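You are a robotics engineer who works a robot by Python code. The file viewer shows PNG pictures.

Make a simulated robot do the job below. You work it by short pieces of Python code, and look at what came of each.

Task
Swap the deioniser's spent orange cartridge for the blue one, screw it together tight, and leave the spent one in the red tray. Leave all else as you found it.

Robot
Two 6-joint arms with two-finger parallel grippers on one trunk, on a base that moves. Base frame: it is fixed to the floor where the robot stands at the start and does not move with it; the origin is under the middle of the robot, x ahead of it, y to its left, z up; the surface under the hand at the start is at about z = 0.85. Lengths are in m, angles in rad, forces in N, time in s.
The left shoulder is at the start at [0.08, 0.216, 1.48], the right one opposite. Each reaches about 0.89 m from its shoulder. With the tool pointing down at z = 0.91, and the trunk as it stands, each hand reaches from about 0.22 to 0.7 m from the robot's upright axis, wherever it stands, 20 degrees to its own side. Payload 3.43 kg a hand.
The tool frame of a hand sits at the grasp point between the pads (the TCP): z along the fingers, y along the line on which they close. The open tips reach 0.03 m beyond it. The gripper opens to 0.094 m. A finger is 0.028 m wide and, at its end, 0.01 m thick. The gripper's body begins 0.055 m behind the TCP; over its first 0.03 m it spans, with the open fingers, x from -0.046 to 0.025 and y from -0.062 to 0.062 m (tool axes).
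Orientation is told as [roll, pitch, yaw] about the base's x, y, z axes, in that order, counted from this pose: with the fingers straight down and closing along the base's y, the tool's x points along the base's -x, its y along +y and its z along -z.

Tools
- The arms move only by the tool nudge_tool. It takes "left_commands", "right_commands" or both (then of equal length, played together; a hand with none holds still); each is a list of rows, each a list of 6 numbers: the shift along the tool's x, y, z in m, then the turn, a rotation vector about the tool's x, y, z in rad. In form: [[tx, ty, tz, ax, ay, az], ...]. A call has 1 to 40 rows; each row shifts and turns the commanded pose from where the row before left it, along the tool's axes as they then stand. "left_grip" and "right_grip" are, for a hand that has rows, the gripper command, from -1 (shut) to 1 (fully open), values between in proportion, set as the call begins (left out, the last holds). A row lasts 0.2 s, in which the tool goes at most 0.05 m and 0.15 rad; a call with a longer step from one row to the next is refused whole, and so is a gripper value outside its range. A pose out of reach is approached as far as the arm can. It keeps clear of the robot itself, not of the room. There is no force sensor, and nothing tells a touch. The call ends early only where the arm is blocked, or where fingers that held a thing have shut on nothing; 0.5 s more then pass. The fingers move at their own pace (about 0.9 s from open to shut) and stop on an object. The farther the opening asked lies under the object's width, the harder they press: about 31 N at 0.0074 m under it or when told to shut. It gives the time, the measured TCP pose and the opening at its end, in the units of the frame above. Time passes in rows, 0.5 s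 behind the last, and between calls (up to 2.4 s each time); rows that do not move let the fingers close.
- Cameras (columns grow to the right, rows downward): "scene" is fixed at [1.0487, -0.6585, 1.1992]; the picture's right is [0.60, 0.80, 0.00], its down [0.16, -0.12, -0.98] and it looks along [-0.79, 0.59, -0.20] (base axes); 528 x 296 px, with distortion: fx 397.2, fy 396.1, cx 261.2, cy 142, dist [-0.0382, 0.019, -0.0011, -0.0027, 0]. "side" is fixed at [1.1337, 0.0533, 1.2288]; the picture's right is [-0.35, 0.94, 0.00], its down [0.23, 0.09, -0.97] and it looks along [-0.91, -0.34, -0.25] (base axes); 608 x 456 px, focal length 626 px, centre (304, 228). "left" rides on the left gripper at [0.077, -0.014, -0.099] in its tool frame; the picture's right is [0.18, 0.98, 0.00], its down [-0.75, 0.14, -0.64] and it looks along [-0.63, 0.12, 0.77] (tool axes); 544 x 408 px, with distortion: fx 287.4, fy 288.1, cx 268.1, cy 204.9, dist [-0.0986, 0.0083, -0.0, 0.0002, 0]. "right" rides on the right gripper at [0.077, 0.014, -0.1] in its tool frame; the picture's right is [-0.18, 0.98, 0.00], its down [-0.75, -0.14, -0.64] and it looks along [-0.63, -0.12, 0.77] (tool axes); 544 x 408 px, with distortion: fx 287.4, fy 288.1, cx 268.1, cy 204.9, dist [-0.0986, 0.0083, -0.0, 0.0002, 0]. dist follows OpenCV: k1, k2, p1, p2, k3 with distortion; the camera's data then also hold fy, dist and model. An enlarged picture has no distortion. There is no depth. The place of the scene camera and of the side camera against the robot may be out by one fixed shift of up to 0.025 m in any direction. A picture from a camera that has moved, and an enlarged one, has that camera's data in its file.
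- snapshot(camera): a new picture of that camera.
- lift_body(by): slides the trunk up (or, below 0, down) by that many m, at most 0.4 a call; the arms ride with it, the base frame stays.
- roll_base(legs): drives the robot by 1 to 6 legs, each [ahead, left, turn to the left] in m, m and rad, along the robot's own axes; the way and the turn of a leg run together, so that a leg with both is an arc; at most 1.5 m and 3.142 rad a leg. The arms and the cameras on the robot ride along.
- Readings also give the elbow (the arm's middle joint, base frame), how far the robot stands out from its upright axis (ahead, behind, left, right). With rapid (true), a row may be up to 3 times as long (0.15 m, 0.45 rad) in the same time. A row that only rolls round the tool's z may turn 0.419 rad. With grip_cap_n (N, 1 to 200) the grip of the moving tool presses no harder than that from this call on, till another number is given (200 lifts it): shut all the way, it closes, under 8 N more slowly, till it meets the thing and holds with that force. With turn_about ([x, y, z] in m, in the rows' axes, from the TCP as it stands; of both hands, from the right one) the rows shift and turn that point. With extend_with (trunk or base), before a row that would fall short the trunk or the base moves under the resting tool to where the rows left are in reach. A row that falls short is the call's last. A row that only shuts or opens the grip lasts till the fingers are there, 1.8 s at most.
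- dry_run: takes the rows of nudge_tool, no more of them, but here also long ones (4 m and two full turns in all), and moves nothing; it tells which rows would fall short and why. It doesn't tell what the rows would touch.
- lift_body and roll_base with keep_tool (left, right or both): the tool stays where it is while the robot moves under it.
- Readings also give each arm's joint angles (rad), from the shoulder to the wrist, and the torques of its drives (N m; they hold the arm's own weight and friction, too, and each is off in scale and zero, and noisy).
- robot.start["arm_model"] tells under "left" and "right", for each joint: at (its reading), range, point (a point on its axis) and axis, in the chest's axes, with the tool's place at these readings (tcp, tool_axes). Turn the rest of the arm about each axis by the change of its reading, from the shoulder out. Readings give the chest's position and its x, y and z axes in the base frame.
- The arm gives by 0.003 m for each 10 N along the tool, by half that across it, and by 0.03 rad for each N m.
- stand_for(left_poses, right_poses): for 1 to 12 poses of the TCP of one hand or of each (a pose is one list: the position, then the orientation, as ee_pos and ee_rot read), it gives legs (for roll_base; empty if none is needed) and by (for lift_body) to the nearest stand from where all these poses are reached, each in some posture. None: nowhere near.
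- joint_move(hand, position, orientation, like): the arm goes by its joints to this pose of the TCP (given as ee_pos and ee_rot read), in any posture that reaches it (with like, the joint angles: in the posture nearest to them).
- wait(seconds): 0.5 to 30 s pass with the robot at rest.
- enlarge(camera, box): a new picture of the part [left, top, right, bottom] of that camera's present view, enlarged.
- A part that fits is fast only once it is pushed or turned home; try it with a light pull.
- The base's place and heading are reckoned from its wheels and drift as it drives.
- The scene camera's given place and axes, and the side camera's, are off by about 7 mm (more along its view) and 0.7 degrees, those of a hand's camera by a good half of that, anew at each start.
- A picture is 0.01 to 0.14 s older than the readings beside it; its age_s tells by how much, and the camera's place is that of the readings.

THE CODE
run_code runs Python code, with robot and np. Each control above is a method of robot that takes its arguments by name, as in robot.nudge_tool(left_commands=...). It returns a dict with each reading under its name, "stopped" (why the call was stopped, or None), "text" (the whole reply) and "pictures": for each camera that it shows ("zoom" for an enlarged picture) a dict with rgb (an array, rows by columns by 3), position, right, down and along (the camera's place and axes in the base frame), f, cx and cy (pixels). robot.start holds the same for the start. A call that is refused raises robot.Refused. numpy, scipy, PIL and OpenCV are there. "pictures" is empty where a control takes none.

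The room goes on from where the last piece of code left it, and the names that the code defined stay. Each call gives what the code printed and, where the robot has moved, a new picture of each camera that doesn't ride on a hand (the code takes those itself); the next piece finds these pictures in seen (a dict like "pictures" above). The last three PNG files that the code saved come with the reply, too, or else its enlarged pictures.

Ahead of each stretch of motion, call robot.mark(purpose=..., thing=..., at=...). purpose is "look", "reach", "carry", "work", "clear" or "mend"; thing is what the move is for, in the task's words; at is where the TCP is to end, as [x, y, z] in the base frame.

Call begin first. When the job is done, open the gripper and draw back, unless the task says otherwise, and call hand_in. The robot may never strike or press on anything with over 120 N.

Request:
begin()

```text
The code runs in /workdir/runs/start0.
t: 0.0
left_ee_pos: [0.5183, -0.0118, 1.0642]
left_ee_rot: [-0.001, 0.0, -0.001]
left_grip_width: 0.0938
left_joint angles: [-0.48, 0.449, 0.0, 1.559, 0.0, -2.007, 0.48]
left_joint torques: [-4.02, 14.8, -1.71, 7.54, -0.12, -0.28, -0.08]
left_elbow: [0.2497, 0.1278, 1.1685]
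right_ee_pos: [0.4139, -0.3982, 0.9999]
right_ee_rot: [0.0, -0.001, -0.002]
right_grip_width: 0.094
right_joint angles: [0.503, 0.098, 0.0, 1.852, 0.0, -1.948, -0.499]
right_joint torques: [0.69, 11.03, 0.17, 6.39, -0.06, -0.05, -0.09]
right_elbow: [0.1401, -0.2513, 1.1211]
trunk travel left (down, up): [-0.811, 0.029]
robot x, y, heading: [-0.0007, -0.0015, -0.004]
stands out: [0.571, 0.332, 0.31, 0.461]
chest position: [0.0007, -0.0001, 1.4793]
chest axes: [[1.0, 0.0, -0.0002], [0.0, 1.0, 0.0001], [0.0002, -0.0001, 1.0]]
at 0 s; pictures: scene, side
```

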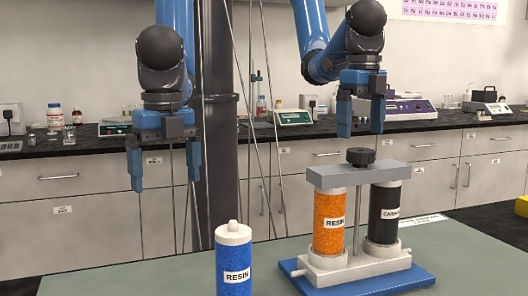

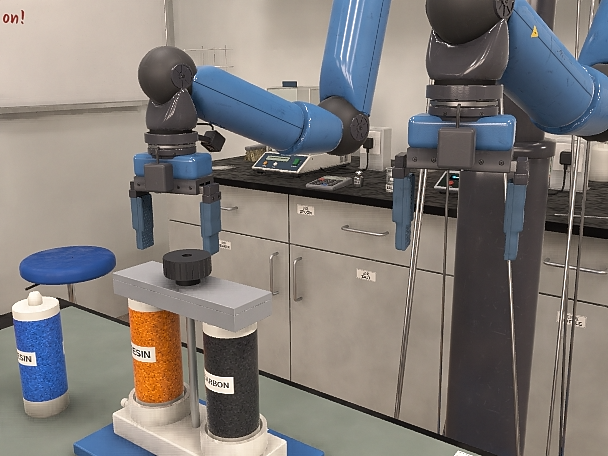

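```python
from PIL import Image
import cv2
print(robot.start.keys())
print(robot.start['arm_model'])
def save(p,name,scale=1):
    im=Image.fromarray(np.asarray(p['rgb']).astype(np.uint8))
    if scale!=1: im=im.resize((int(im.width*scale),int(im.height*scale)),Image.LANCZOS)
    im.save(name)
P0={}
for c in ['left','right','scene','side']:
    r=robot.snapshot(camera=c); P0[c]=r['pictures'][c]
    print(c,{k:v for k,v in P0[c].items() if k!='rgb'})
save(P0['left'],'l.png',2);save(P0['right'],'r.png',2);save(P0['scene'],'s.png',2)
print(r.keys())
```

```text
dict_keys(['stopped', 'text', 't', 'left_ee_pos', 'left_ee_rot', 'left_grip_width', 'left_joint angles', 'left_joint torques', 'left_elbow', 'right_ee_pos', 'right_ee_rot', 'right_grip_width', 'right_joint angles', 'right_joint torques', 'right_elbow', 'trunk travel left (down, up)', 'robot x, y, heading', 'stands out', 'chest position', 'chest axes', 'pictures', 'arm_model'])
{'left': {'at': [-0.47944, 0.44855, 0.0, 1.55806, 0.0, -2.00643, 0.47944], 'range': [[-1.8675, 1.8675], [-1.15192, 2.16421], [0.0, 0.0], [0.03491, 2.56563], [-2.86234, 2.86234], [-2.00713, 2.00713], [-3.00197, 3.00197]], 'point': [[0.0797, 0.2158, 0.1021], [0.0797, 0.2158, 0.0002], [0.1215, 0.194, -0.0978], [0.2488, 0.1278, -0.3103], [0.3444, 0.0781, -0.3009], [0.518, -0.0122, -0.2098], [0.5181, -0.0122, -0.2798]], 'axis': [[-0.0002, 0.0001, 1.0], [-0.4613, -0.8872, 0.0], [0.0, 0.0, 0.0], [-0.4613, -0.8872, 0.0], [-0.8043, 0.4182, -0.4222], [-0.4613, -0.8872, -0.0001], [-0.0002, 0.0, 1.0]], 'slides': [False, False, False, False, False, False, False], 'tcp': [0.5181, -0.0122, -0.4148], 'tool_axes': [[-1.0, -0.0001, -0.0002], [-0.0001, 1.0, 0.0], [0.0002, 0.0, -1.0]]}, 'right': {'at': [0.50178, 0.09721, 0.0, 1.85127, 0.00052, -1.94726, -0.49986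], 'range': [[-1.8675, 1.8675], [-1.15192, 2.16421], [0.0, 0.0], [0.03491, 2.56563], [-2.86234, 2.86234], [-2.00713, 2.00713], [-3.00197, 3.00197]], 'point': [[0.0797, -0.2155, 0.1021], [0.0797, -0.2155, 0.0002], [0.089, -0.2206, -0.108], [0.1429, -0.2502, -0.3569], [0.2377, -0.3022, -0.3538], [0.4136, -0.3987, -0.2741], [0.4137, -0.3987, -0.3441]], 'axis': [[0.0002, -0.0001, -1.0], [-0.481, -0.8767, 0.0], [0.0, 0.0, 0.0], [-0.481, -0.8767, 0.0], [0.8148, -0.4471, 0.369], [-0.4808, -0.8768, -0.0006], [0.0015, -0.0002, -1.0]], 'slides': [False, False, False, False, False, False, False], 'tcp': [0.4139, -0.3988, -0.4791], 'tool_axes': [[-1.0, 0.0017, -0.0015], [0.0017, 1.0, -0.0002], [0.0015, -0.0002, -1.0]]}}
left {'position': array([ 0.4406, -0.0256,  1.1633]), 'right': array([-0.1855,  0.9827,  0.0031]), 'down': array([0.7535, 0.1402, 0.6423]), 'along': array([ 0.6307,  0.1213, -0.7665]), 'f': 287.4, 'cx': 268.1, 'cy': 204.9, 'fy': 288.1, 'dist': array([-0.0986,  0.0083, -0.    ,  0.0002,  0.    ]), 'model': 'radial', 'age_s': 0.024}
right {'position': array([ 0.3368, -0.3827,  1.1004]), 'right': array([1.854e-01, 9.827e-01, 8.000e-04]), 'down': array([ 0.7531, -0.1425,  0.6422]), 'along': array([ 0.6312, -0.1185, -0.7665]), 'f': 287.4, 'cx': 268.1, 'cy': 204.9, 'fy': 288.1, 'dist': array([-0.0986,  0.0083, -0.    ,  0.0002,  0.    ]), 'model': 'radial', 'age_s': 0.017}
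scene {'position': array([ 1.0487, -0.6585,  1.1992]), 'right': array([0.5972, 0.8021, 0.    ]), 'down': array([ 0.1607, -0.1196, -0.9797]), 'along': array([-0.7858,  0.5851, -0.2003]), 'f': 397.2, 'cx': 261.2, 'cy': 142.0, 'fy': 396.1, 'dist': array([-0.0382,  0.019 , -0.0011, -0.0027,  0.    ]), 'model': 'radial', 'age_s': 0.043}
side {'position': array([1.1337, 0.0533, 1.2288]), 'right': array([-0.3528,  0.9357,  0.    ]), 'down': array([ 0.2311,  0.0871, -0.969 ]), 'along': array([-0.9067, -0.3419, -0.247 ]), 'f': 626.4, 'cx': 304.0, 'cy': 228.0, 'age_s': 0.037}
dict_keys(['stopped', 'text', 'taken', 'pictures'])
at 0 s; pictures: l.png, r.png, s.png
```

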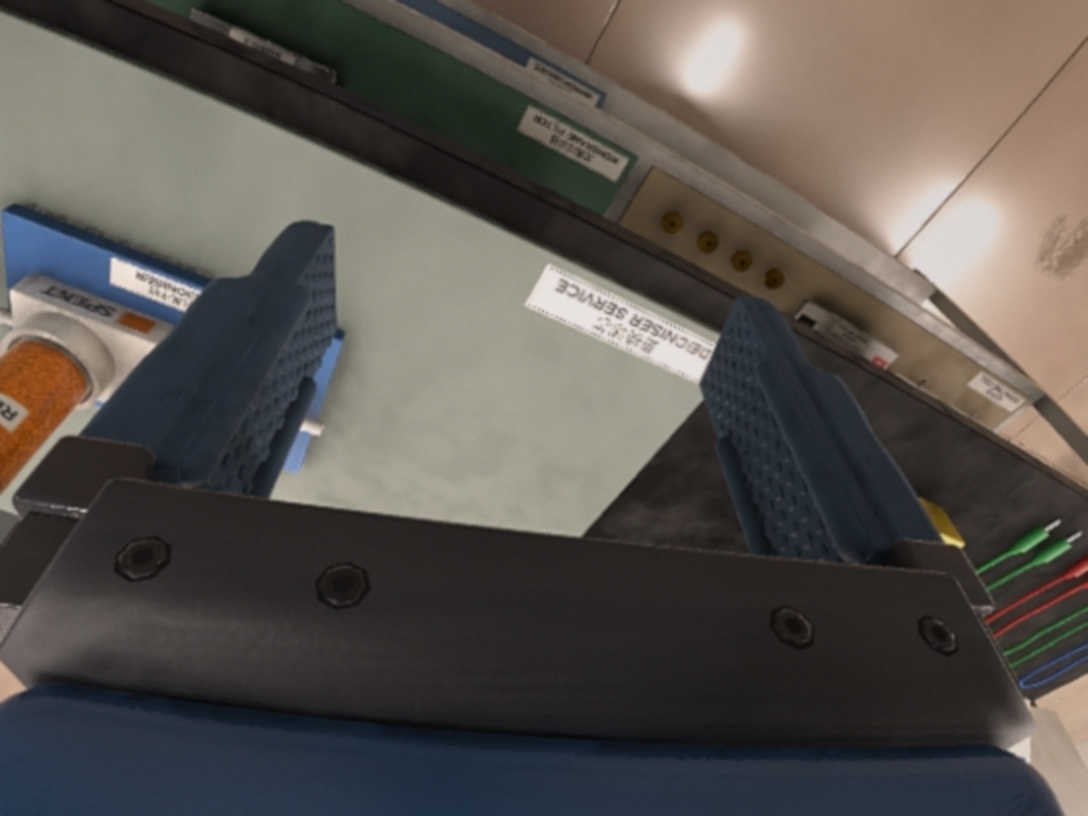

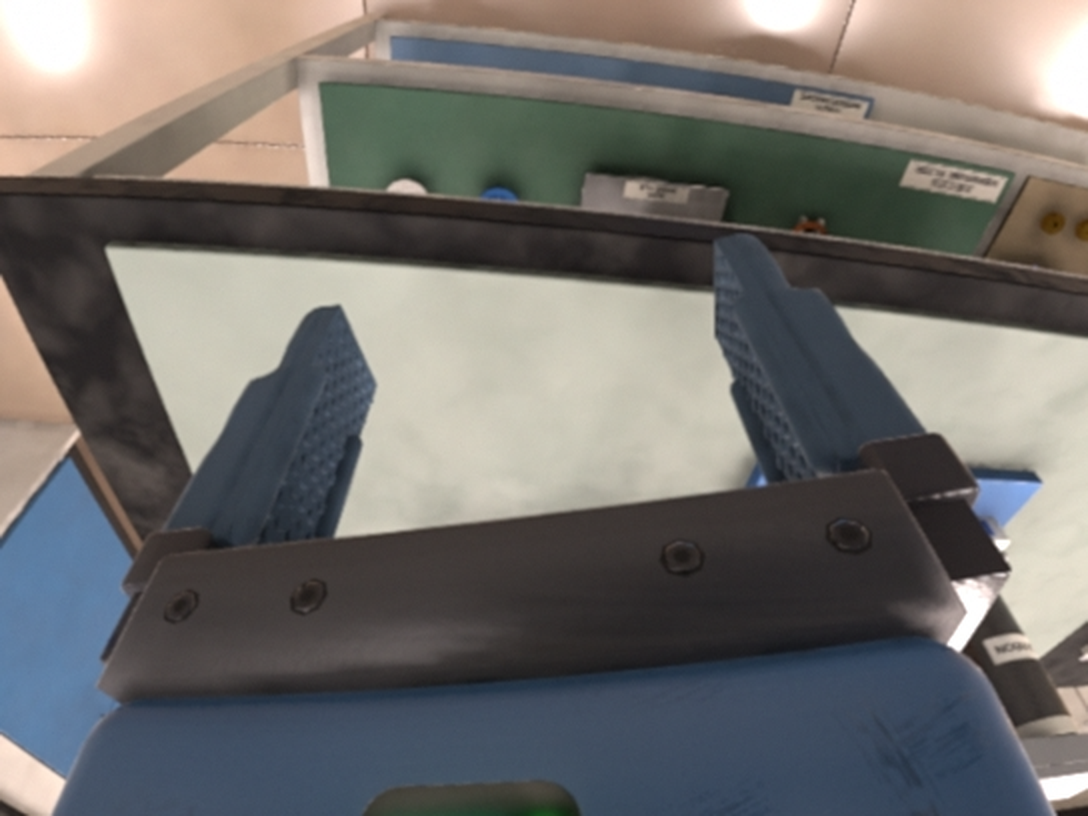

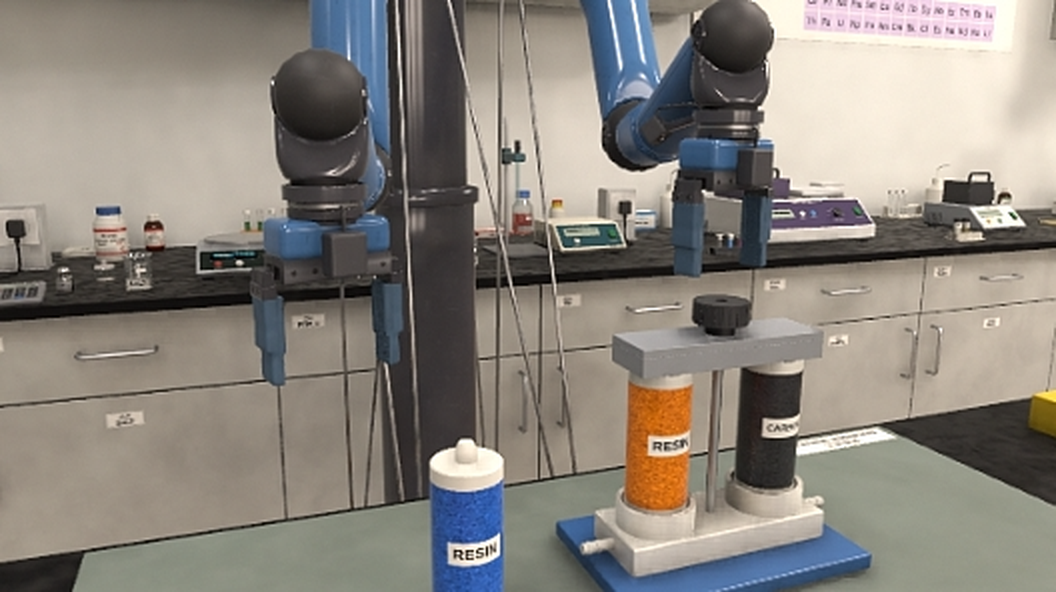

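```python
def zoom(cam,box,name=None):
    r=robot.enlarge(camera=cam,box=box); p=r['pictures']['zoom']
    if name: save(p,name)
    return p
Z1=zoom('scene',[270,130,450,296],'z1.png')
Z2=zoom('side',[70,230,330,456],'z2.png')
Z3=zoom('scene',[190,200,290,296],'z3.png')
for z in (Z1,Z2,Z3): print(z['rgb'].shape,{k:v for k,v in z.items() if k!='rgb'})
```

```text
(296, 528, 3) {'position': array([ 1.0487, -0.6585,  1.1992]), 'right': array([0.5972, 0.8021, 0.    ]), 'down': array([ 0.1607, -0.1196, -0.9797]), 'along': array([-0.7858,  0.5851, -0.2003]), 'f': 695.6, 'cx': 87.9, 'cy': 21.1, 'age_s': 0.043}
(456, 608, 3) {'position': array([1.1337, 0.0533, 1.2288]), 'right': array([-0.3528,  0.9357,  0.    ]), 'down': array([ 0.2311,  0.0871, -0.969 ]), 'along': array([-0.9067, -0.3419, -0.247 ]), 'f': 1263.9, 'cx': 513.8, 'cy': -4.0, 'age_s': 0.037}
(296, 528, 3) {'position': array([ 1.0487, -0.6585,  1.1992]), 'right': array([0.5972, 0.8021, 0.    ]), 'down': array([ 0.1607, -0.1196, -0.9797]), 'along': array([-0.7858,  0.5851, -0.2003]), 'f': 1208.9, 'cx': 328.2, 'cy': -177.4, 'age_s': 0.043}
at 0 s; pictures: z1.png, z2.png, z3.png
```

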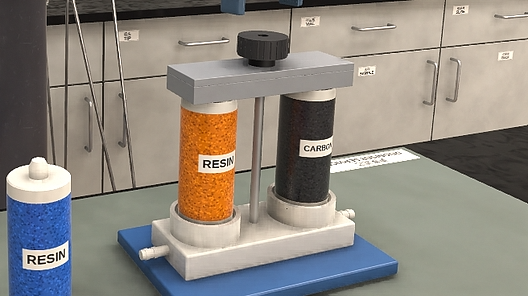

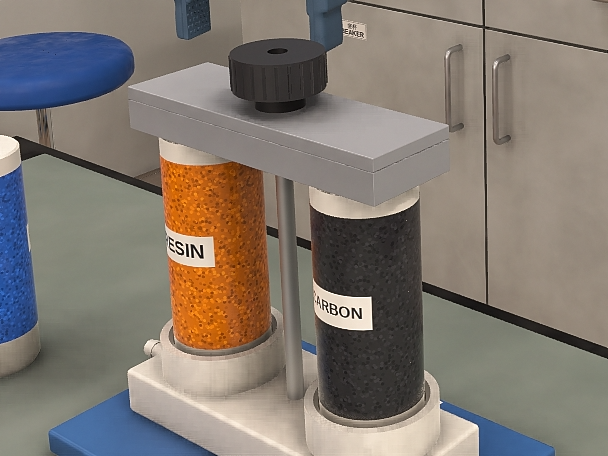

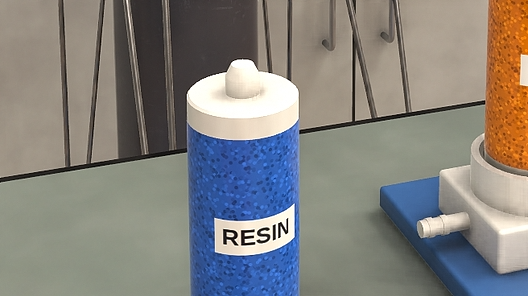

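```python
Z4=zoom('scene',[300,140,420,200])
Z5=zoom('side',[105,235,280,345])
Z6=zoom('side',[0,280,120,430])
save(Z4,'z1.png',2);save(Z5,'z2.png',2);save(Z6,'z3.png',2)
for z in (Z4,Z5,Z6): print(z['rgb'].shape,{k:v for k,v in z.items() if k in('f','cx','cy')})
```

```text
(296, 528, 3) {'f': 1724.6, 'cx': -168.6, 'cy': 24.7}
(456, 608, 3) {'f': 2176.4, 'cx': 691.4, 'cy': 12.6}
(456, 608, 3) {'f': 1904.3, 'cx': 924.2, 'cy': -158.1}
at 0 s; pictures: z1.png, z2.png, z3.png
```

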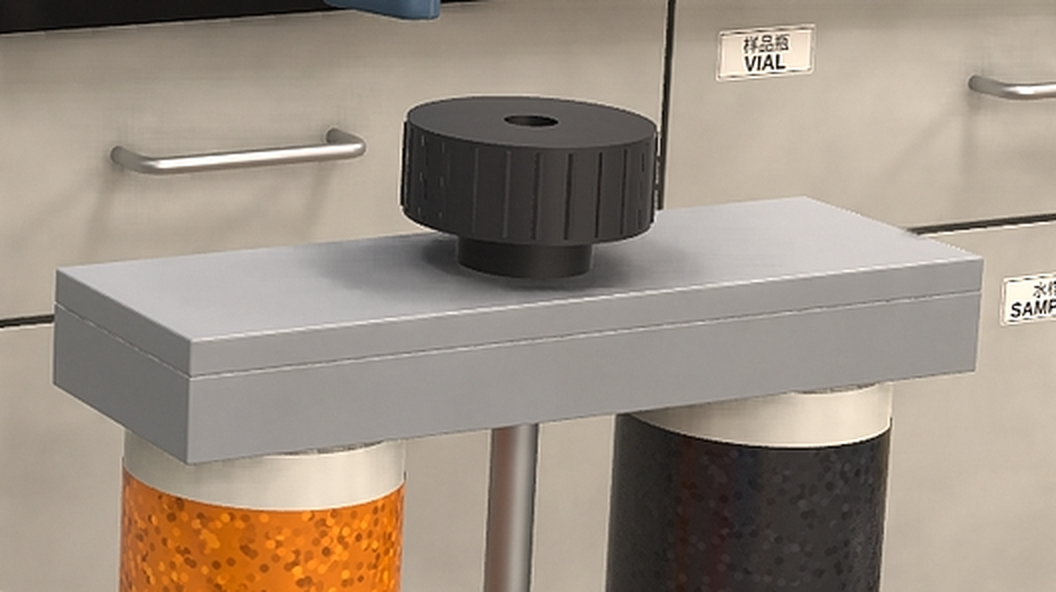

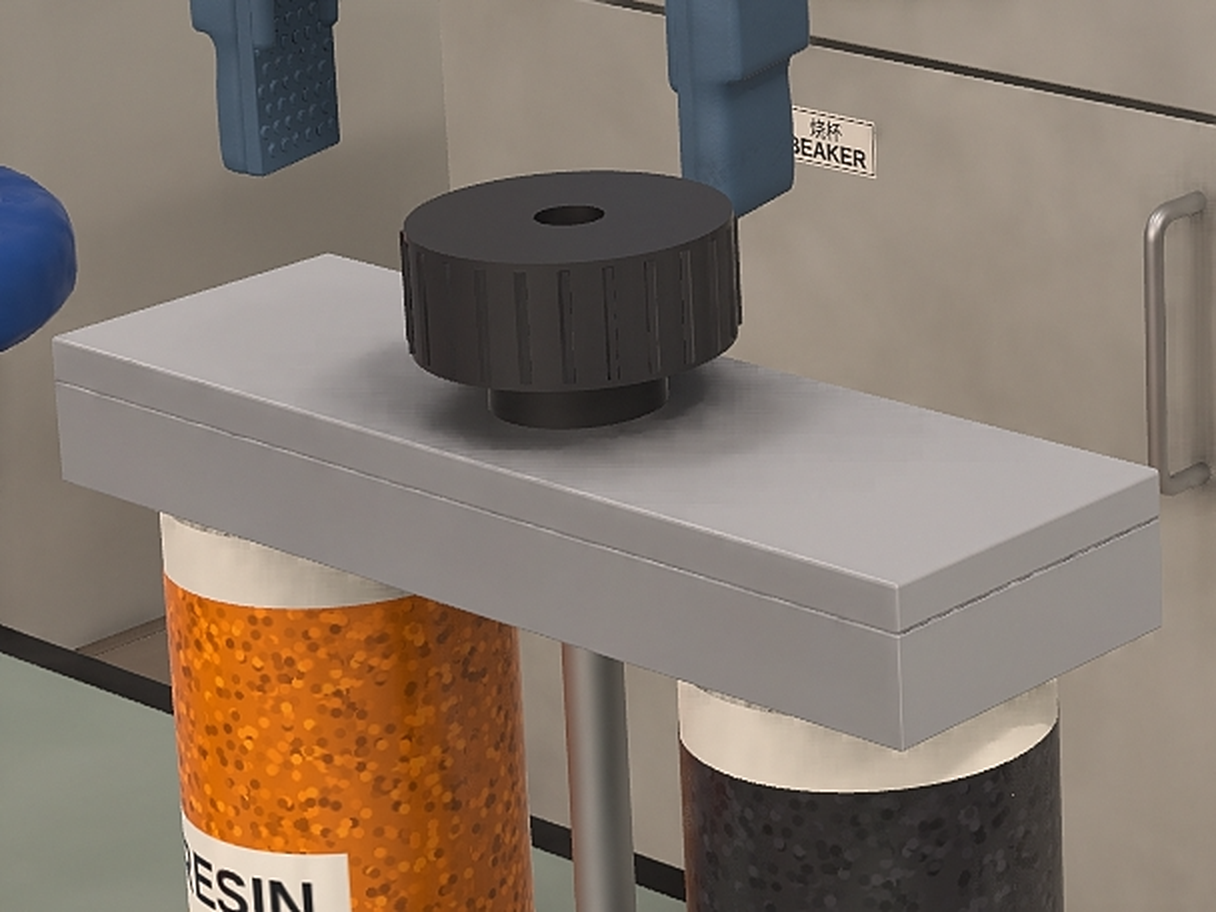

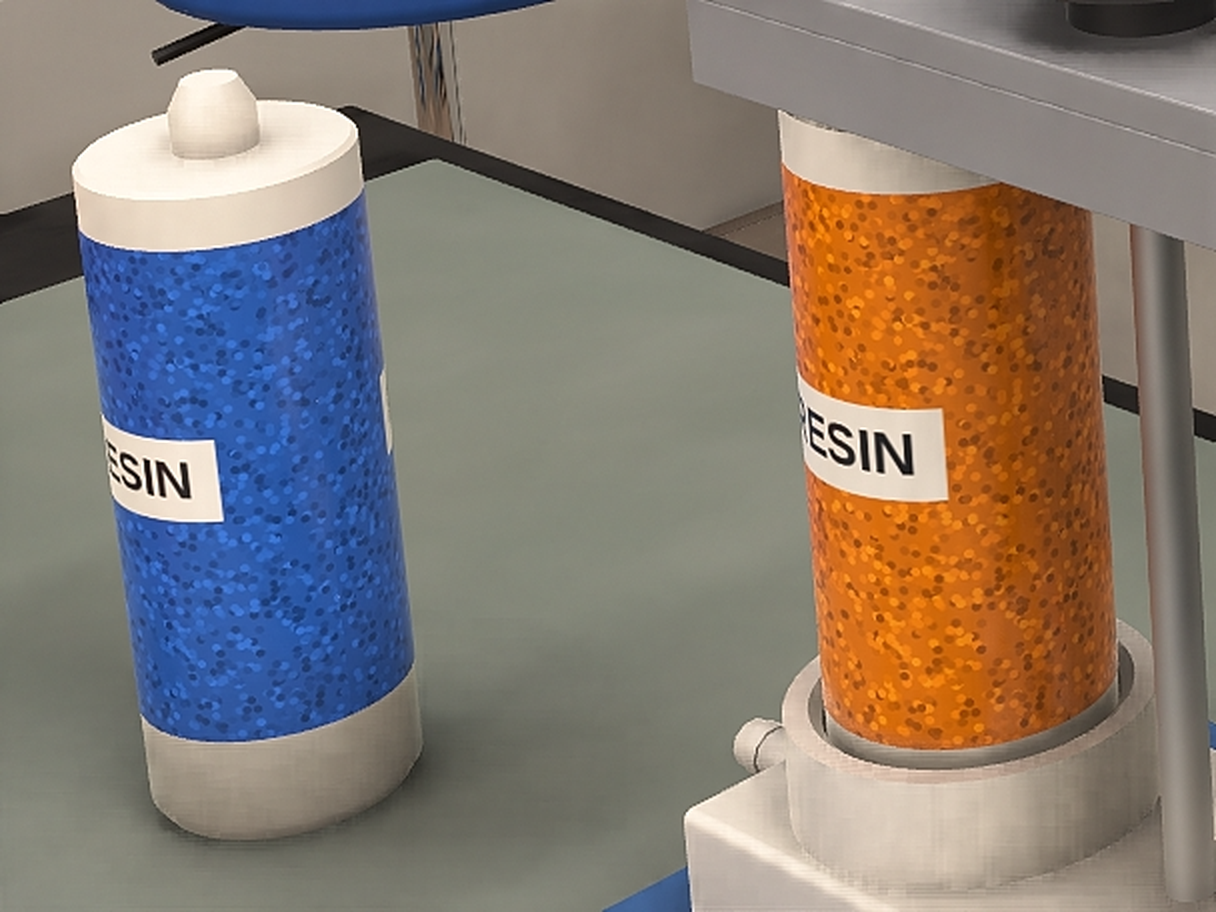

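```python
from scipy.spatial.transform import Rotation as Rot
def ray(p,u,v):
    f=p['f'];fy=p.get('fy',f)
    if 'dist' in p and p['dist'] is not None:
        K=np.array([[f,0,p['cx']],[0,fy,p['cy']],[0,0,1.]])
        x,y=cv2.undistortPointsIter(np.array([[[u,v]]],float),K,np.array(p['dist'],float),None,None,(3,100,1e-10))[0,0]
    else: x,y=(u-p['cx'])/f,(v-p['cy'])/fy
    d=np.array(p['along'])+x*np.array(p['right'])+y*np.array(p['down'])
    return np.array(p['position'],float),d/np.linalg.norm(d)
def proj(p,X):
    X=np.atleast_2d(X)-np.array(p['position'])
    z=X@p['along'];x=X@p['right']/z;y=X@p['down']/z
    if 'dist' in p and p['dist'] is not None:
        k1,k2,p1,p2,k3=p['dist'];r2=x*x+y*y;s=1+k1*r2+k2*r2**2+k3*r2**3
        x,y=x*s+2*p1*x*y+p2*(r2+2*x*x),y*s+p1*(r2+2*y*y)+2*p2*x*y
    return np.c_[p['cx']+p['f']*x,p['cy']+p.get('fy',p['f'])*y]
def tri(*rays):
    A=np.zeros((3,3));b=np.zeros(3)
    for o,d in rays:
        M=np.eye(3)-np.outer(d,d);A+=M;b+=M@o
    X=np.linalg.solve(A,b)
    return X,[float(np.linalg.norm(np.cross(X-o,d))) for o,d in rays]
def onz(p,u,v,z):
    o,d=ray(p,u,v);return o+d*(z-o[2])/d[2]
np.set_printoptions(precision=4,suppress=True,linewidth=150)
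pairs={'knobtop':((531,121),(569,214)),'c_x+y-':((191,340),(54,338)),'c_x-y-':((57,270),(329,253)),'c_x+y+':((982,257),(899,586)),'c_x-y+':((803,197),(1158,470)),'b_x+y-':((188,464),(63,478)),'b_x+y+':((975,371),(903,750))}
for k,(a,b) in pairs.items():
    print(k,*tri(ray(Z4,a[0]/2,a[1]/2),ray(Z5,b[0]/2,b[1]/2)))
print('blue nip',*tri(ray(Z3,242,62),ray(Z6,210/2,76/2)))
Z7=zoom('scene',[115,120,215,200]);Z8=zoom('scene',[320,70,400,145])
save(Z7,'z1.png',2);save(Z8,'z2.png',2)
```

```text
knobtop [ 0.694  -0.2183  1.0756] [0.00019694516779677186, 0.0001969451677966525]
c_x+y- [ 0.6945 -0.2953  1.0516] [0.0004591391594729034, 0.00045913915947301694]
c_x-y- [ 0.6515 -0.2827  1.0515] [6.11704923066222e-05, 6.11704923070204e-05]
c_x+y+ [ 0.7357 -0.1533  1.0516] [0.0004981173286776154, 0.000498117328677771]
c_x-y+ [ 0.6926 -0.1413  1.0516] [0.0006732214234163897, 0.000673221423416107]
b_x+y- [ 0.6948 -0.2954  1.0323] [0.0002589569153780576, 0.0002589569153777833]
b_x+y+ [ 0.736  -0.1533  1.0322] [0.0006836727957646467, 0.0006836727957646245]
blue nip [ 0.6664 -0.4162  1.0086] [0.0012603488139640072, 0.0012603488139639925]
at 0 s; pictures: z1.png, z2.png
```

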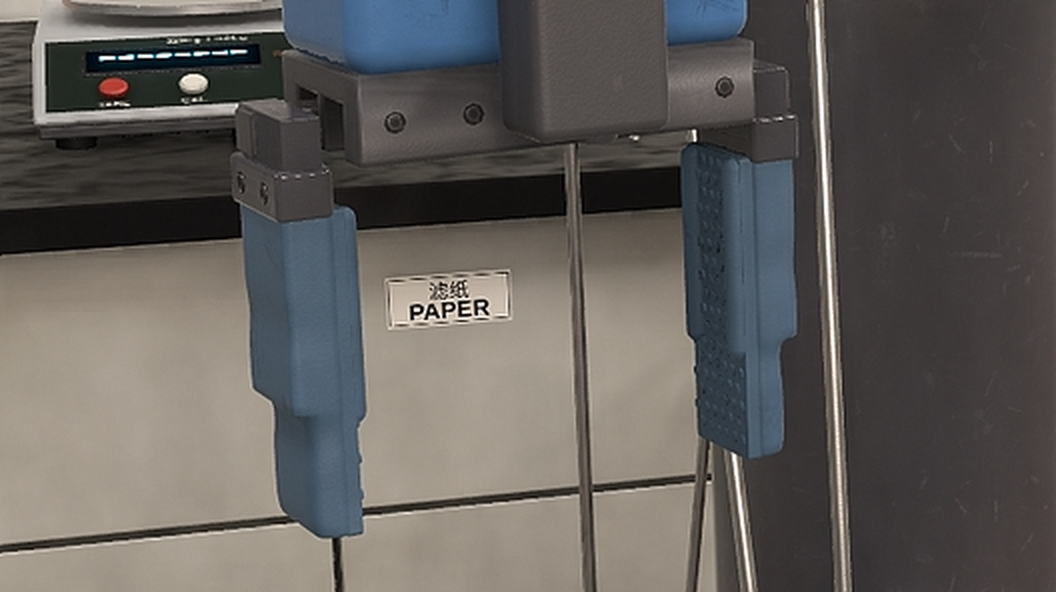

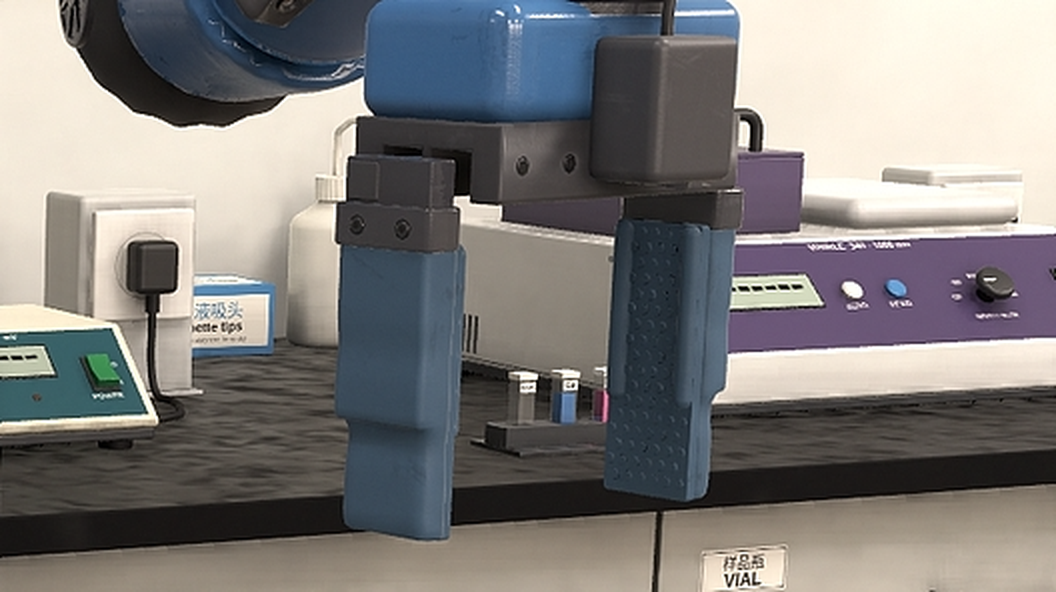

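```python
Z9=zoom('side',[115,150,240,265]);Z10=zoom('side',[380,140,545,270])
save(Z9,'z3.png',2);save(Z10,'z4.png',2)
```

```text
at 0 s; pictures: z3.png, z4.png
```

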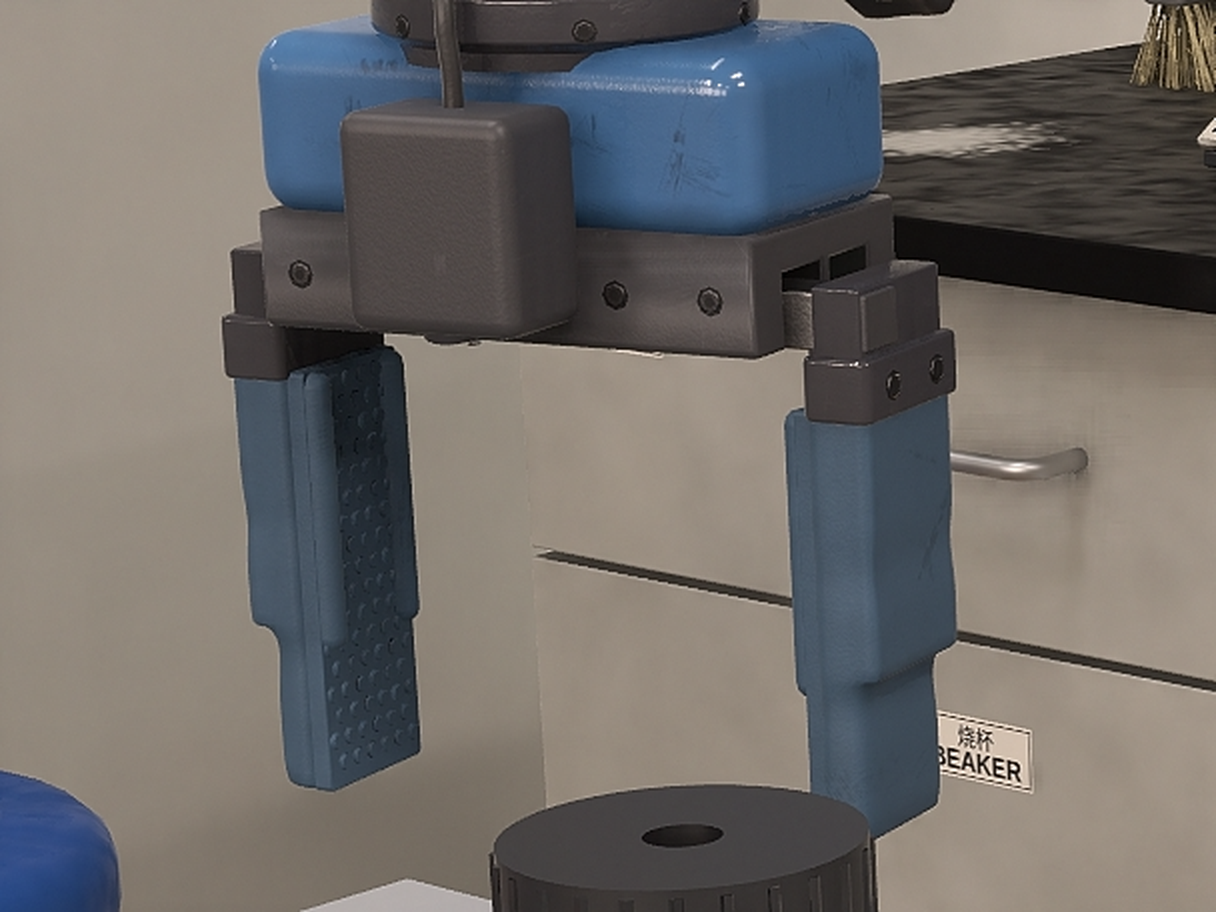

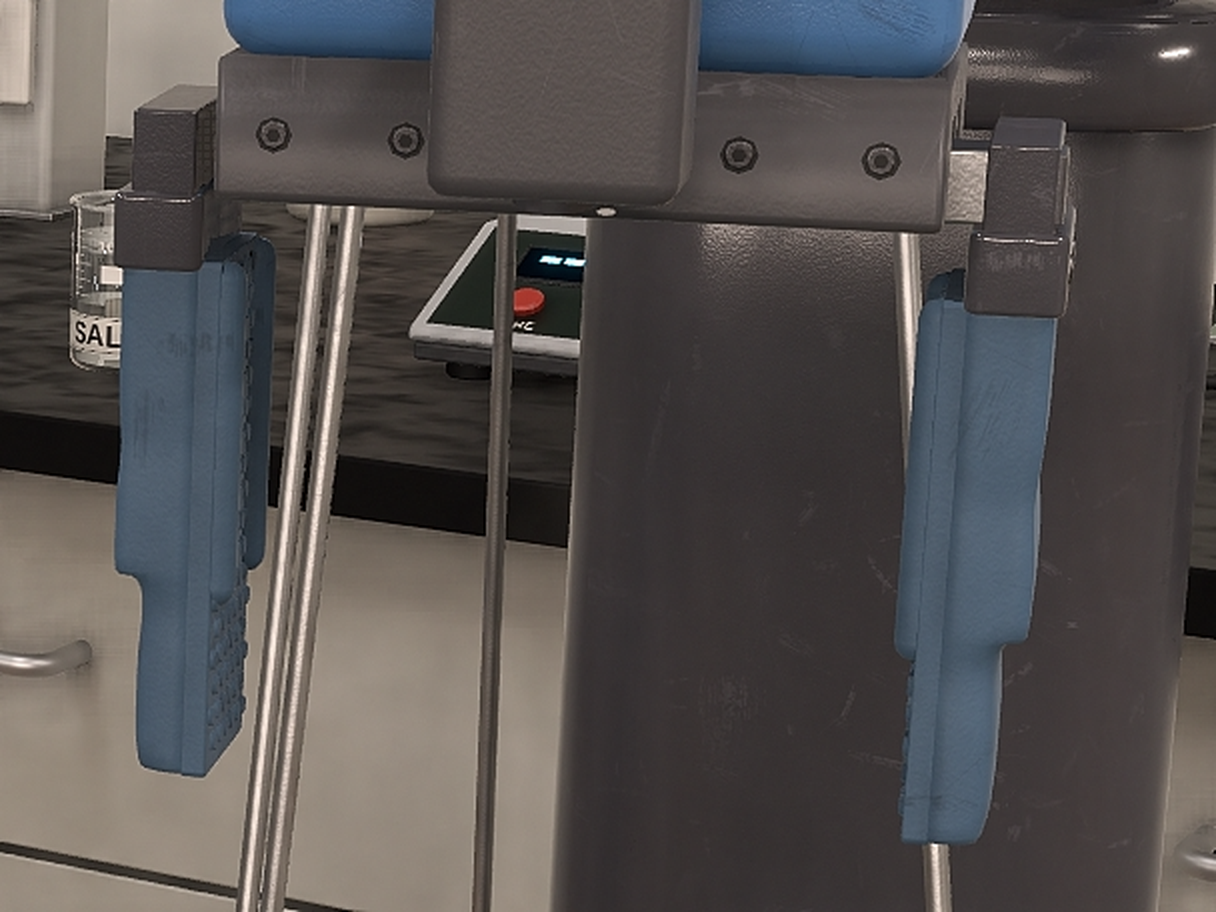

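```python
def T2(pa,a,pb,b,s=2): return tri(ray(pa,a[0]/s,a[1]/s),ray(pb,b[0]/s,b[1]/s))
Rp=np.array(robot.start['right_ee_pos']);Lp=np.array(robot.start['left_ee_pos'])
for n,a,b in [('tip-',(362,533),(333,791)),('s1',(395,122),(300,273)),('s4',(724,87),(709,301))]:
    X,e=T2(Z7,a,Z9,b);print('R',n,X,X-Rp,e)
for n,a,b in [('tip-',(448,539),(205,776)),('tip+',(688,501),(902,841)),('s1',(522,165),(273,134)),('s2',(569,162),(405,140))]:
    X,e=T2(Z8,a,Z10,b);print('L',n,X,X-Lp,e)
# table features
for n,p,uv in [('mat corner R',P0['right'],(106/2,246/2)),('table edge',P0['right'],(300/2,188/2)),('table edge',P0['right'],(1000/2,258/2)),('blueplate corner',P0['right'],(1040/2,478/2)),('blueplate corner L1',P0['left'],(6/2,210/2)),('blueplate corner L2',P0['left'],(343/2,333/2)),('mat corner side',Z6,(437/2,159/2)),('blue bottom',Z6,(285/2,780/2))]:
    print(n,onz(p,*uv,0.85),onz(p,*uv,0.86))
for c,pts in [('scene',[(0,295),(264,295),(527,295),(527,200)]),('side',[(0,455),(300,455),(0,330)])]:
    for uv in pts: print(c,uv,onz(P0[c],*uv,0.86))
```

```text
R tip- [ 0.4385 -0.4452  0.9884] [ 0.0246 -0.047  -0.0115] [0.0009894468757591602, 0.0009894468757593014]
R s1 [ 0.4503 -0.4367  1.0818] [ 0.0364 -0.0385  0.0819] [0.0008962563857646485, 0.0008962563857643929]
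R s4 [ 0.4501 -0.3592  1.0816] [0.0362 0.039  0.0817] [0.0003637871625221817, 0.0003637871625221601]
L tip- [ 0.541  -0.0633  1.0522] [ 0.0227 -0.0515 -0.012 ] [0.0015773574972334475, 0.0015773574972336093]
L tip+ [0.5422 0.0309 1.0525] [ 0.0239  0.0427 -0.0117] [0.0022879721907459096, 0.0022879721907457713]
L s1 [ 0.5523 -0.0555  1.1454] [ 0.034  -0.0437  0.0812] [0.001337455829666173, 0.0013374558296661524]
L s2 [ 0.5524 -0.038   1.1454] [ 0.0341 -0.0262  0.0812] [0.0013916783777732048, 0.0013916783777734268]
mat corner R [ 0.4024 -0.6075  0.85  ] [ 0.3998 -0.5986  0.86  ]
table edge [ 0.3987 -0.5001  0.85  ] [ 0.3962 -0.4954  0.86  ]
table edge [ 0.4894 -0.1766  0.85  ] [ 0.4833 -0.1848  0.86  ]
blueplate corner [ 0.6691 -0.088   0.85  ] [ 0.6558 -0.0998  0.86  ]
blueplate corner L1 [ 0.6033 -0.3176  0.85  ] [ 0.5981 -0.3083  0.86  ]
blueplate corner L2 [ 0.6577 -0.1108  0.85  ] [ 0.6508 -0.1081  0.86  ]
mat corner side [ 0.3644 -0.6446  0.85  ] [ 0.3848 -0.6261  0.86  ]
blue bottom [ 0.6328 -0.4516  0.85  ] [ 0.6461 -0.4382  0.86  ]
scene (0, 295) [ 0.3988 -0.6556  0.86  ]
scene (264, 295) [ 0.6292 -0.3407  0.86  ]
scene (527, 295) [ 0.868  -0.0307  0.86  ]
scene (527, 200) [0.7027 0.4316 0.86  ]
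side (0, 455) [ 0.7319 -0.418   0.86  ]
side (300, 455) [ 0.6277 -0.1417  0.86  ]
side (0, 330) [ 0.4979 -0.659   0.86  ]
at 0 s; pictures: none, as the robot has not moved
```

```python
OFF=np.array([0.012,-0.002,0.0185])
def corr(p):
    q=dict(p);q['position']=np.array(p['position'])-OFF;return q
def ortho(p,z=0.85,xr=(0.25,1.15),yr=(-0.9,0.5),res=0.0025):
    xs=np.arange(xr[1],xr[0],-res);ys=np.arange(yr[1],yr[0],-res)
    X,Y=np.meshgrid(xs,ys,indexing='ij');W=np.c_[X.ravel(),Y.ravel(),np.full(X.size,z)]
    uv=proj(p,W);d=(W-p['position']);zz=d@p['along']
    bad=(zz<=0)|(np.linalg.norm(d,axis=1)>zz*1.9);uv[bad]=-10
    im=cv2.remap(np.asarray(p['rgb']).astype(np.uint8),uv[:,0].reshape(X.shape).astype(np.float32),uv[:,1].reshape(X.shape).astype(np.float32),cv2.INTER_LINEAR)
    for x in np.arange(np.ceil(xr[0]*10)/10,xr[1],0.1):
        r=int((xr[1]-x)/res);cv2.putText(im,'%.1f'%x,(0,r),0,0.35,(255,255,0));im[min(r,im.shape[0]-1),::4]=(255,255,0)
    for y in np.arange(np.ceil(yr[0]*10)/10,yr[1],0.1):
        c=int((yr[1]-y)/res);cv2.putText(im,'%.1f'%y,(c,10),0,0.35,(255,255,0));im[::4,min(c,im.shape[1]-1)]=(255,255,0)
    return im
ims=[ortho(P0['left']),ortho(P0['right']),ortho(corr(P0['scene'])),ortho(corr(P0['side']))]
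Image.fromarray(np.vstack([np.hstack(ims[:2]),np.hstack(ims[2:])])).save('o.png')
```

```text
at 0 s; pictures: o.png
```

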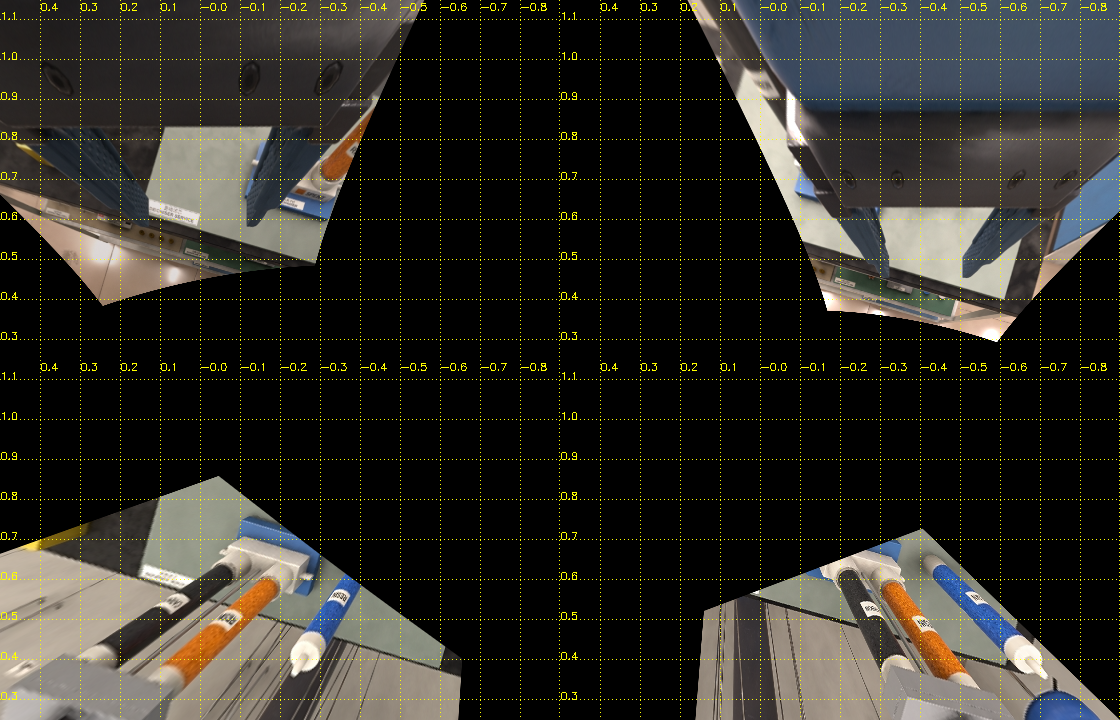

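```python
from scipy.optimize import least_squares
from scipy.interpolate import PchipInterpolator, CubicSpline
R0=np.diag([-1.,1,-1])
def RM(rpy): return Rot.from_euler('xyz',rpy).as_matrix()@R0
def RPY(R): return Rot.from_matrix(R@R0).as_euler('xyz')
AM=robot.start['arm_model']
last=dict(robot.start)
def fk(h,q,chest=None):
    m=AM[h];p=np.array(m['tcp']);R=np.array(m['tool_axes']).T
    for i in range(6,-1,-1):
        ax=np.array(m['axis'][i])
        if np.linalg.norm(ax)<.5: continue
        Q=Rot.from_rotvec(ax/np.linalg.norm(ax)*(q[i]-m['at'][i])).as_matrix();c=np.array(m['point'][i])
        p=c+Q@(p-c);R=Q@R
    cp,cR=chest if chest is not None else (np.array(last['chest position']),np.array(last['chest axes']).T)
    return cp+cR@p,cR@R
def ik(h,p,R,q0=None,chest=None):
    q0=np.array(last[h+'_joint angles'] if q0 is None else q0,float)
    def f(q):
        a,B=fk(h,q,chest);return np.r_[a-p,0.3*Rot.from_matrix(B@R.T).as_rotvec(),1e-3*q[2]]
    s=least_squares(f,q0);return s.x,np.linalg.norm(s.fun)
CMD={h:(np.array(last[h+'_ee_pos'],float),RM(last[h+'_ee_rot'])) for h in('left','right')}
def ORI(yaw,tx=0,ty=0): return Rot.from_rotvec([tx,ty,0]).as_matrix()@RM([0,0,yaw])
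def rows_from(h,poses):
    p,R=CMD[h];rows=[]
    for q,Q in poses:
        rows.append([float(v) for v in np.r_[R.T@(q-p),Rot.from_matrix(R.T@Q).as_rotvec()]]);p,R=q,Q
    return rows
def path(wps,v=0.035,w=0.135,ease=True):
    # wps: rows [x,y,z,yaw,tx,ty]; smooth curve through them
    W=np.array([list(x)+[0]*(6-len(x)) for x in wps],float)
    d=np.maximum(np.linalg.norm(np.diff(W[:,:3],axis=0),axis=1)/v,np.linalg.norm(np.diff(W[:,3:],axis=0),axis=1)/w)
    s=np.r_[0,np.cumsum(np.maximum(d,1e-6))];sp=PchipInterpolator(s,W)
    D=sp(np.linspace(0,s[-1],600))
    d=np.maximum(np.linalg.norm(np.diff(D[:,:3],axis=0),axis=1)/v,np.linalg.norm(np.diff(D[:,3:],axis=0),axis=1)/w)
    S=np.r_[0,np.cumsum(d)];n=1
    while True:
        k=np.arange(n);prof=np.minimum(1,np.minimum((k+1)/3,(n-k)/3)) if ease else np.ones(n)
        if prof.sum()>=S[-1]: break
        n+=1
    t=np.cumsum(prof)/prof.sum()*S[-1]
    X=np.c_[[np.interp(t,S,D[:,i]) for i in range(6)]].T
    return [(x[:3],ORI(*x[3:])) for x in X]
def show(r,h='right'):
    print('t',r['t'],'stop',r['stopped'],'pos',r[h+'_ee_pos'],'rot',r[h+'_ee_rot'],'w',r[h+'_grip_width'],'err',np.array(r[h+'_ee_pos'])-CMD[h][0],'rerr',Rot.from_matrix(RM(r[h+'_ee_rot'])@CMD[h][1].T).as_rotvec())
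    print('   q',r[h+'_joint angles'],'tau',r[h+'_joint torques'],'chest',r['chest position'])
def go(h,poses,grip=None,quiet=False,**kw):
    global last
    a={h+'_commands':rows_from(h,poses)}
    if grip is not None: a[h+'_grip']=grip
    r=robot.nudge_tool(**a,**kw);last=r;CMD[h]=(np.array(poses[-1][0]),poses[-1][1])
    if not quiet or r['stopped']: show(r,h)
    return r
def dry(h,poses): print(robot.dry_run(**{h+'_commands':rows_from(h,poses)})['text'])
def snap(c,name=None,s=2):
    p=robot.snapshot(camera=c)['pictures'][c]
    if name: save(p,name,s)
    return p
W0=list(CMD['right'][0])+[0]
W1=[0.60,-0.29,1.11,-0.9,0,-0.15]
W2=[0.682,-0.216,1.115,-2.85]
ps=path([W0,W1,W2]);q=None
for p,R in ps[::2]:
    q,e=ik('right',p,R,q);print(p,q,round(e,4))
dry('right',ps)
```

```text
[ 0.4225 -0.3933  1.0053] [ 0.481   0.1096  0.      1.8527  0.004  -1.9551 -0.4466] 0.0
[ 0.4655 -0.3694  1.0327] [ 0.3887  0.1885  0.      1.8396  0.0199 -1.9835 -0.1845] 0.0
[ 0.5169 -0.3406  1.0658] [ 0.2909  0.2981 -0.      1.7936  0.0295 -2.0016  0.1243] 0.0
[ 0.5674 -0.3115  1.0964] [ 0.2055  0.4167 -0.      1.7111  0.0298 -1.9966  0.4543] 0.0
[ 0.6004 -0.2897  1.11  ] [ 0.15    0.4959 -0.      1.6249  0.0242 -1.9723  0.7666] 0.0
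[ 0.6194 -0.2739  1.1114] [ 0.1141  0.5405 -0.      1.5526  0.0182 -1.9444  1.06  ] 0.0
[ 0.6363 -0.2592  1.1125] [ 0.0827  0.5837 -0.      1.4806  0.0128 -1.9178  1.3493] 0.0
[ 0.6509 -0.2461  1.1134] [ 0.0562  0.6259  0.      1.4087  0.0082 -1.895   1.6343] 0.0
[ 0.6629 -0.2348  1.1141] [ 0.0346  0.6674 -0.      1.3366  0.0045 -1.878   1.9146] 0.0
[ 0.6721 -0.2259  1.1145] [ 0.0181  0.7084  0.      1.2641  0.0019 -1.8686  2.1897] 0.0
[ 0.6784 -0.2197  1.1148] [ 0.007   0.7493 -0.      1.1904  0.0005 -1.8682  2.4589] 0.0
[ 0.6816 -0.2164  1.115 ] [ 0.0014  0.7904  0.      1.1142 -0.     -1.8776  2.7211] 0.0
[ 0.682 -0.216  1.115] [ 0.0007  0.8112  0.      1.0747 -0.0001 -1.8859  2.8493] 0.0
every row is in reach
at 0 s; pictures: scene, side
```

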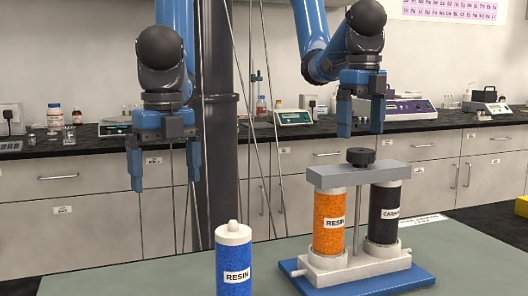

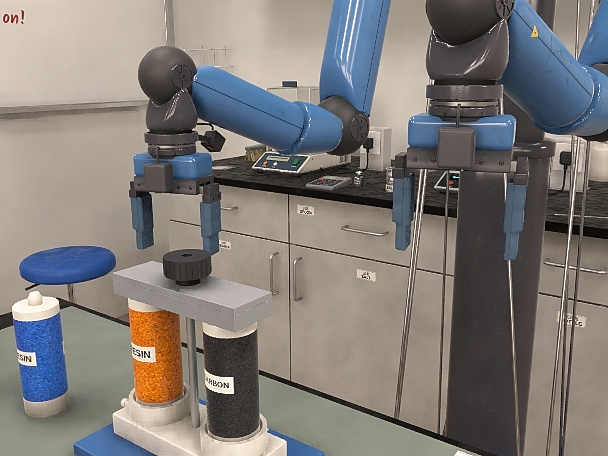

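```python
robot.mark(purpose='reach',thing="the deioniser's clamp knob",at=[0.682,-0.216,1.067])
W1=[0.595,-0.294,1.11,-0.8,0,-0.15]
r=go('right',path([W0,W1]))
H1=snap('right','r.png')
```

```text
t 2.2 stop None pos [0.595, -0.293, 1.1089] rot [0.102, -0.099, -0.806] w 0.094 err [ 0.      0.001  -0.0011] rerr [-0.0003  0.008  -0.001 ]
   q [0.161, 0.49, 0.0, 1.635, 0.024, -1.984, 0.653] tau [0.39, 17.71, -0.08, 6.63, 0.07, 0.09, -0.07] chest [0.0008, -0.0001, 1.4793]
at 2 s; pictures: scene, side, r.png
```

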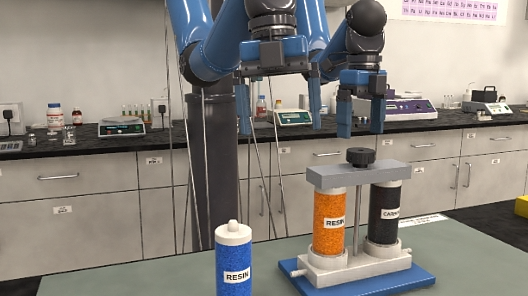

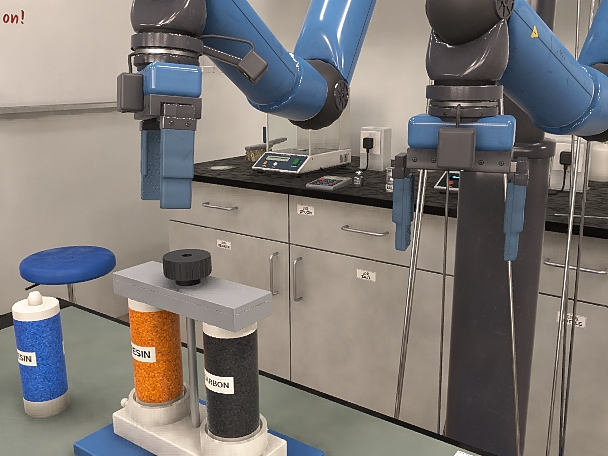

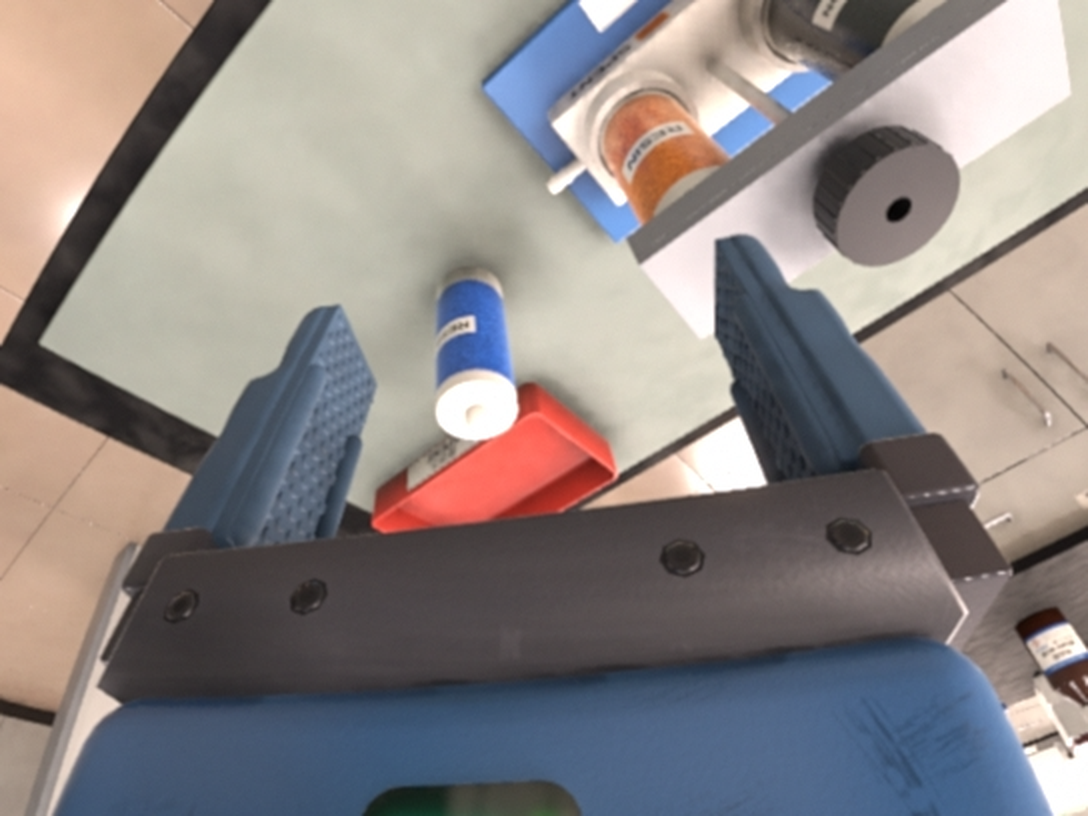

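```python
S1=dict(last)
HZ1=zoom('right',[170,120,330,280],'z1.png')
HZ2=zoom('right',[290,0,544,190],'z2.png')
HZ3=zoom('right',[230,0,420,140],'z3.png')
save(HZ1,'z1.png',2);save(HZ2,'z2.png',2);save(HZ3,'z3.png',2)
print('knob',onz(H1,898/2,209/2,1.057),'blue',onz(H1,475/2,415/2,0.99))
for uv in [(530,383),(611,445),(614,474),(373,520),(378,492),(518,388)]:
    print(uv,onz(H1,uv[0]/2,uv[1]/2,0.85),onz(H1,uv[0]/2,uv[1]/2,0.875))
```

```text
knob [ 0.6841 -0.2176  1.057 ] blue [ 0.6494 -0.407   0.99  ]
(530, 383) [ 0.7451 -0.472   0.85  ] [ 0.7304 -0.4547  0.875 ]
(611, 445) [ 0.8567 -0.5017  0.85  ] [ 0.8341 -0.4823  0.875 ]
(614, 474) [ 0.8873 -0.5345  0.85  ] [ 0.8625 -0.5128  0.875 ]
(373, 520) [ 0.7036 -0.7033  0.85  ] [ 0.6919 -0.6696  0.875 ]
(378, 492) [ 0.6904 -0.6583  0.85  ] [ 0.6796 -0.6278  0.875 ]
(518, 388) [ 0.7392 -0.4813  0.85  ] [ 0.7249 -0.4634  0.875 ]
at 2 s; pictures: z1.png, z2.png, z3.png
```

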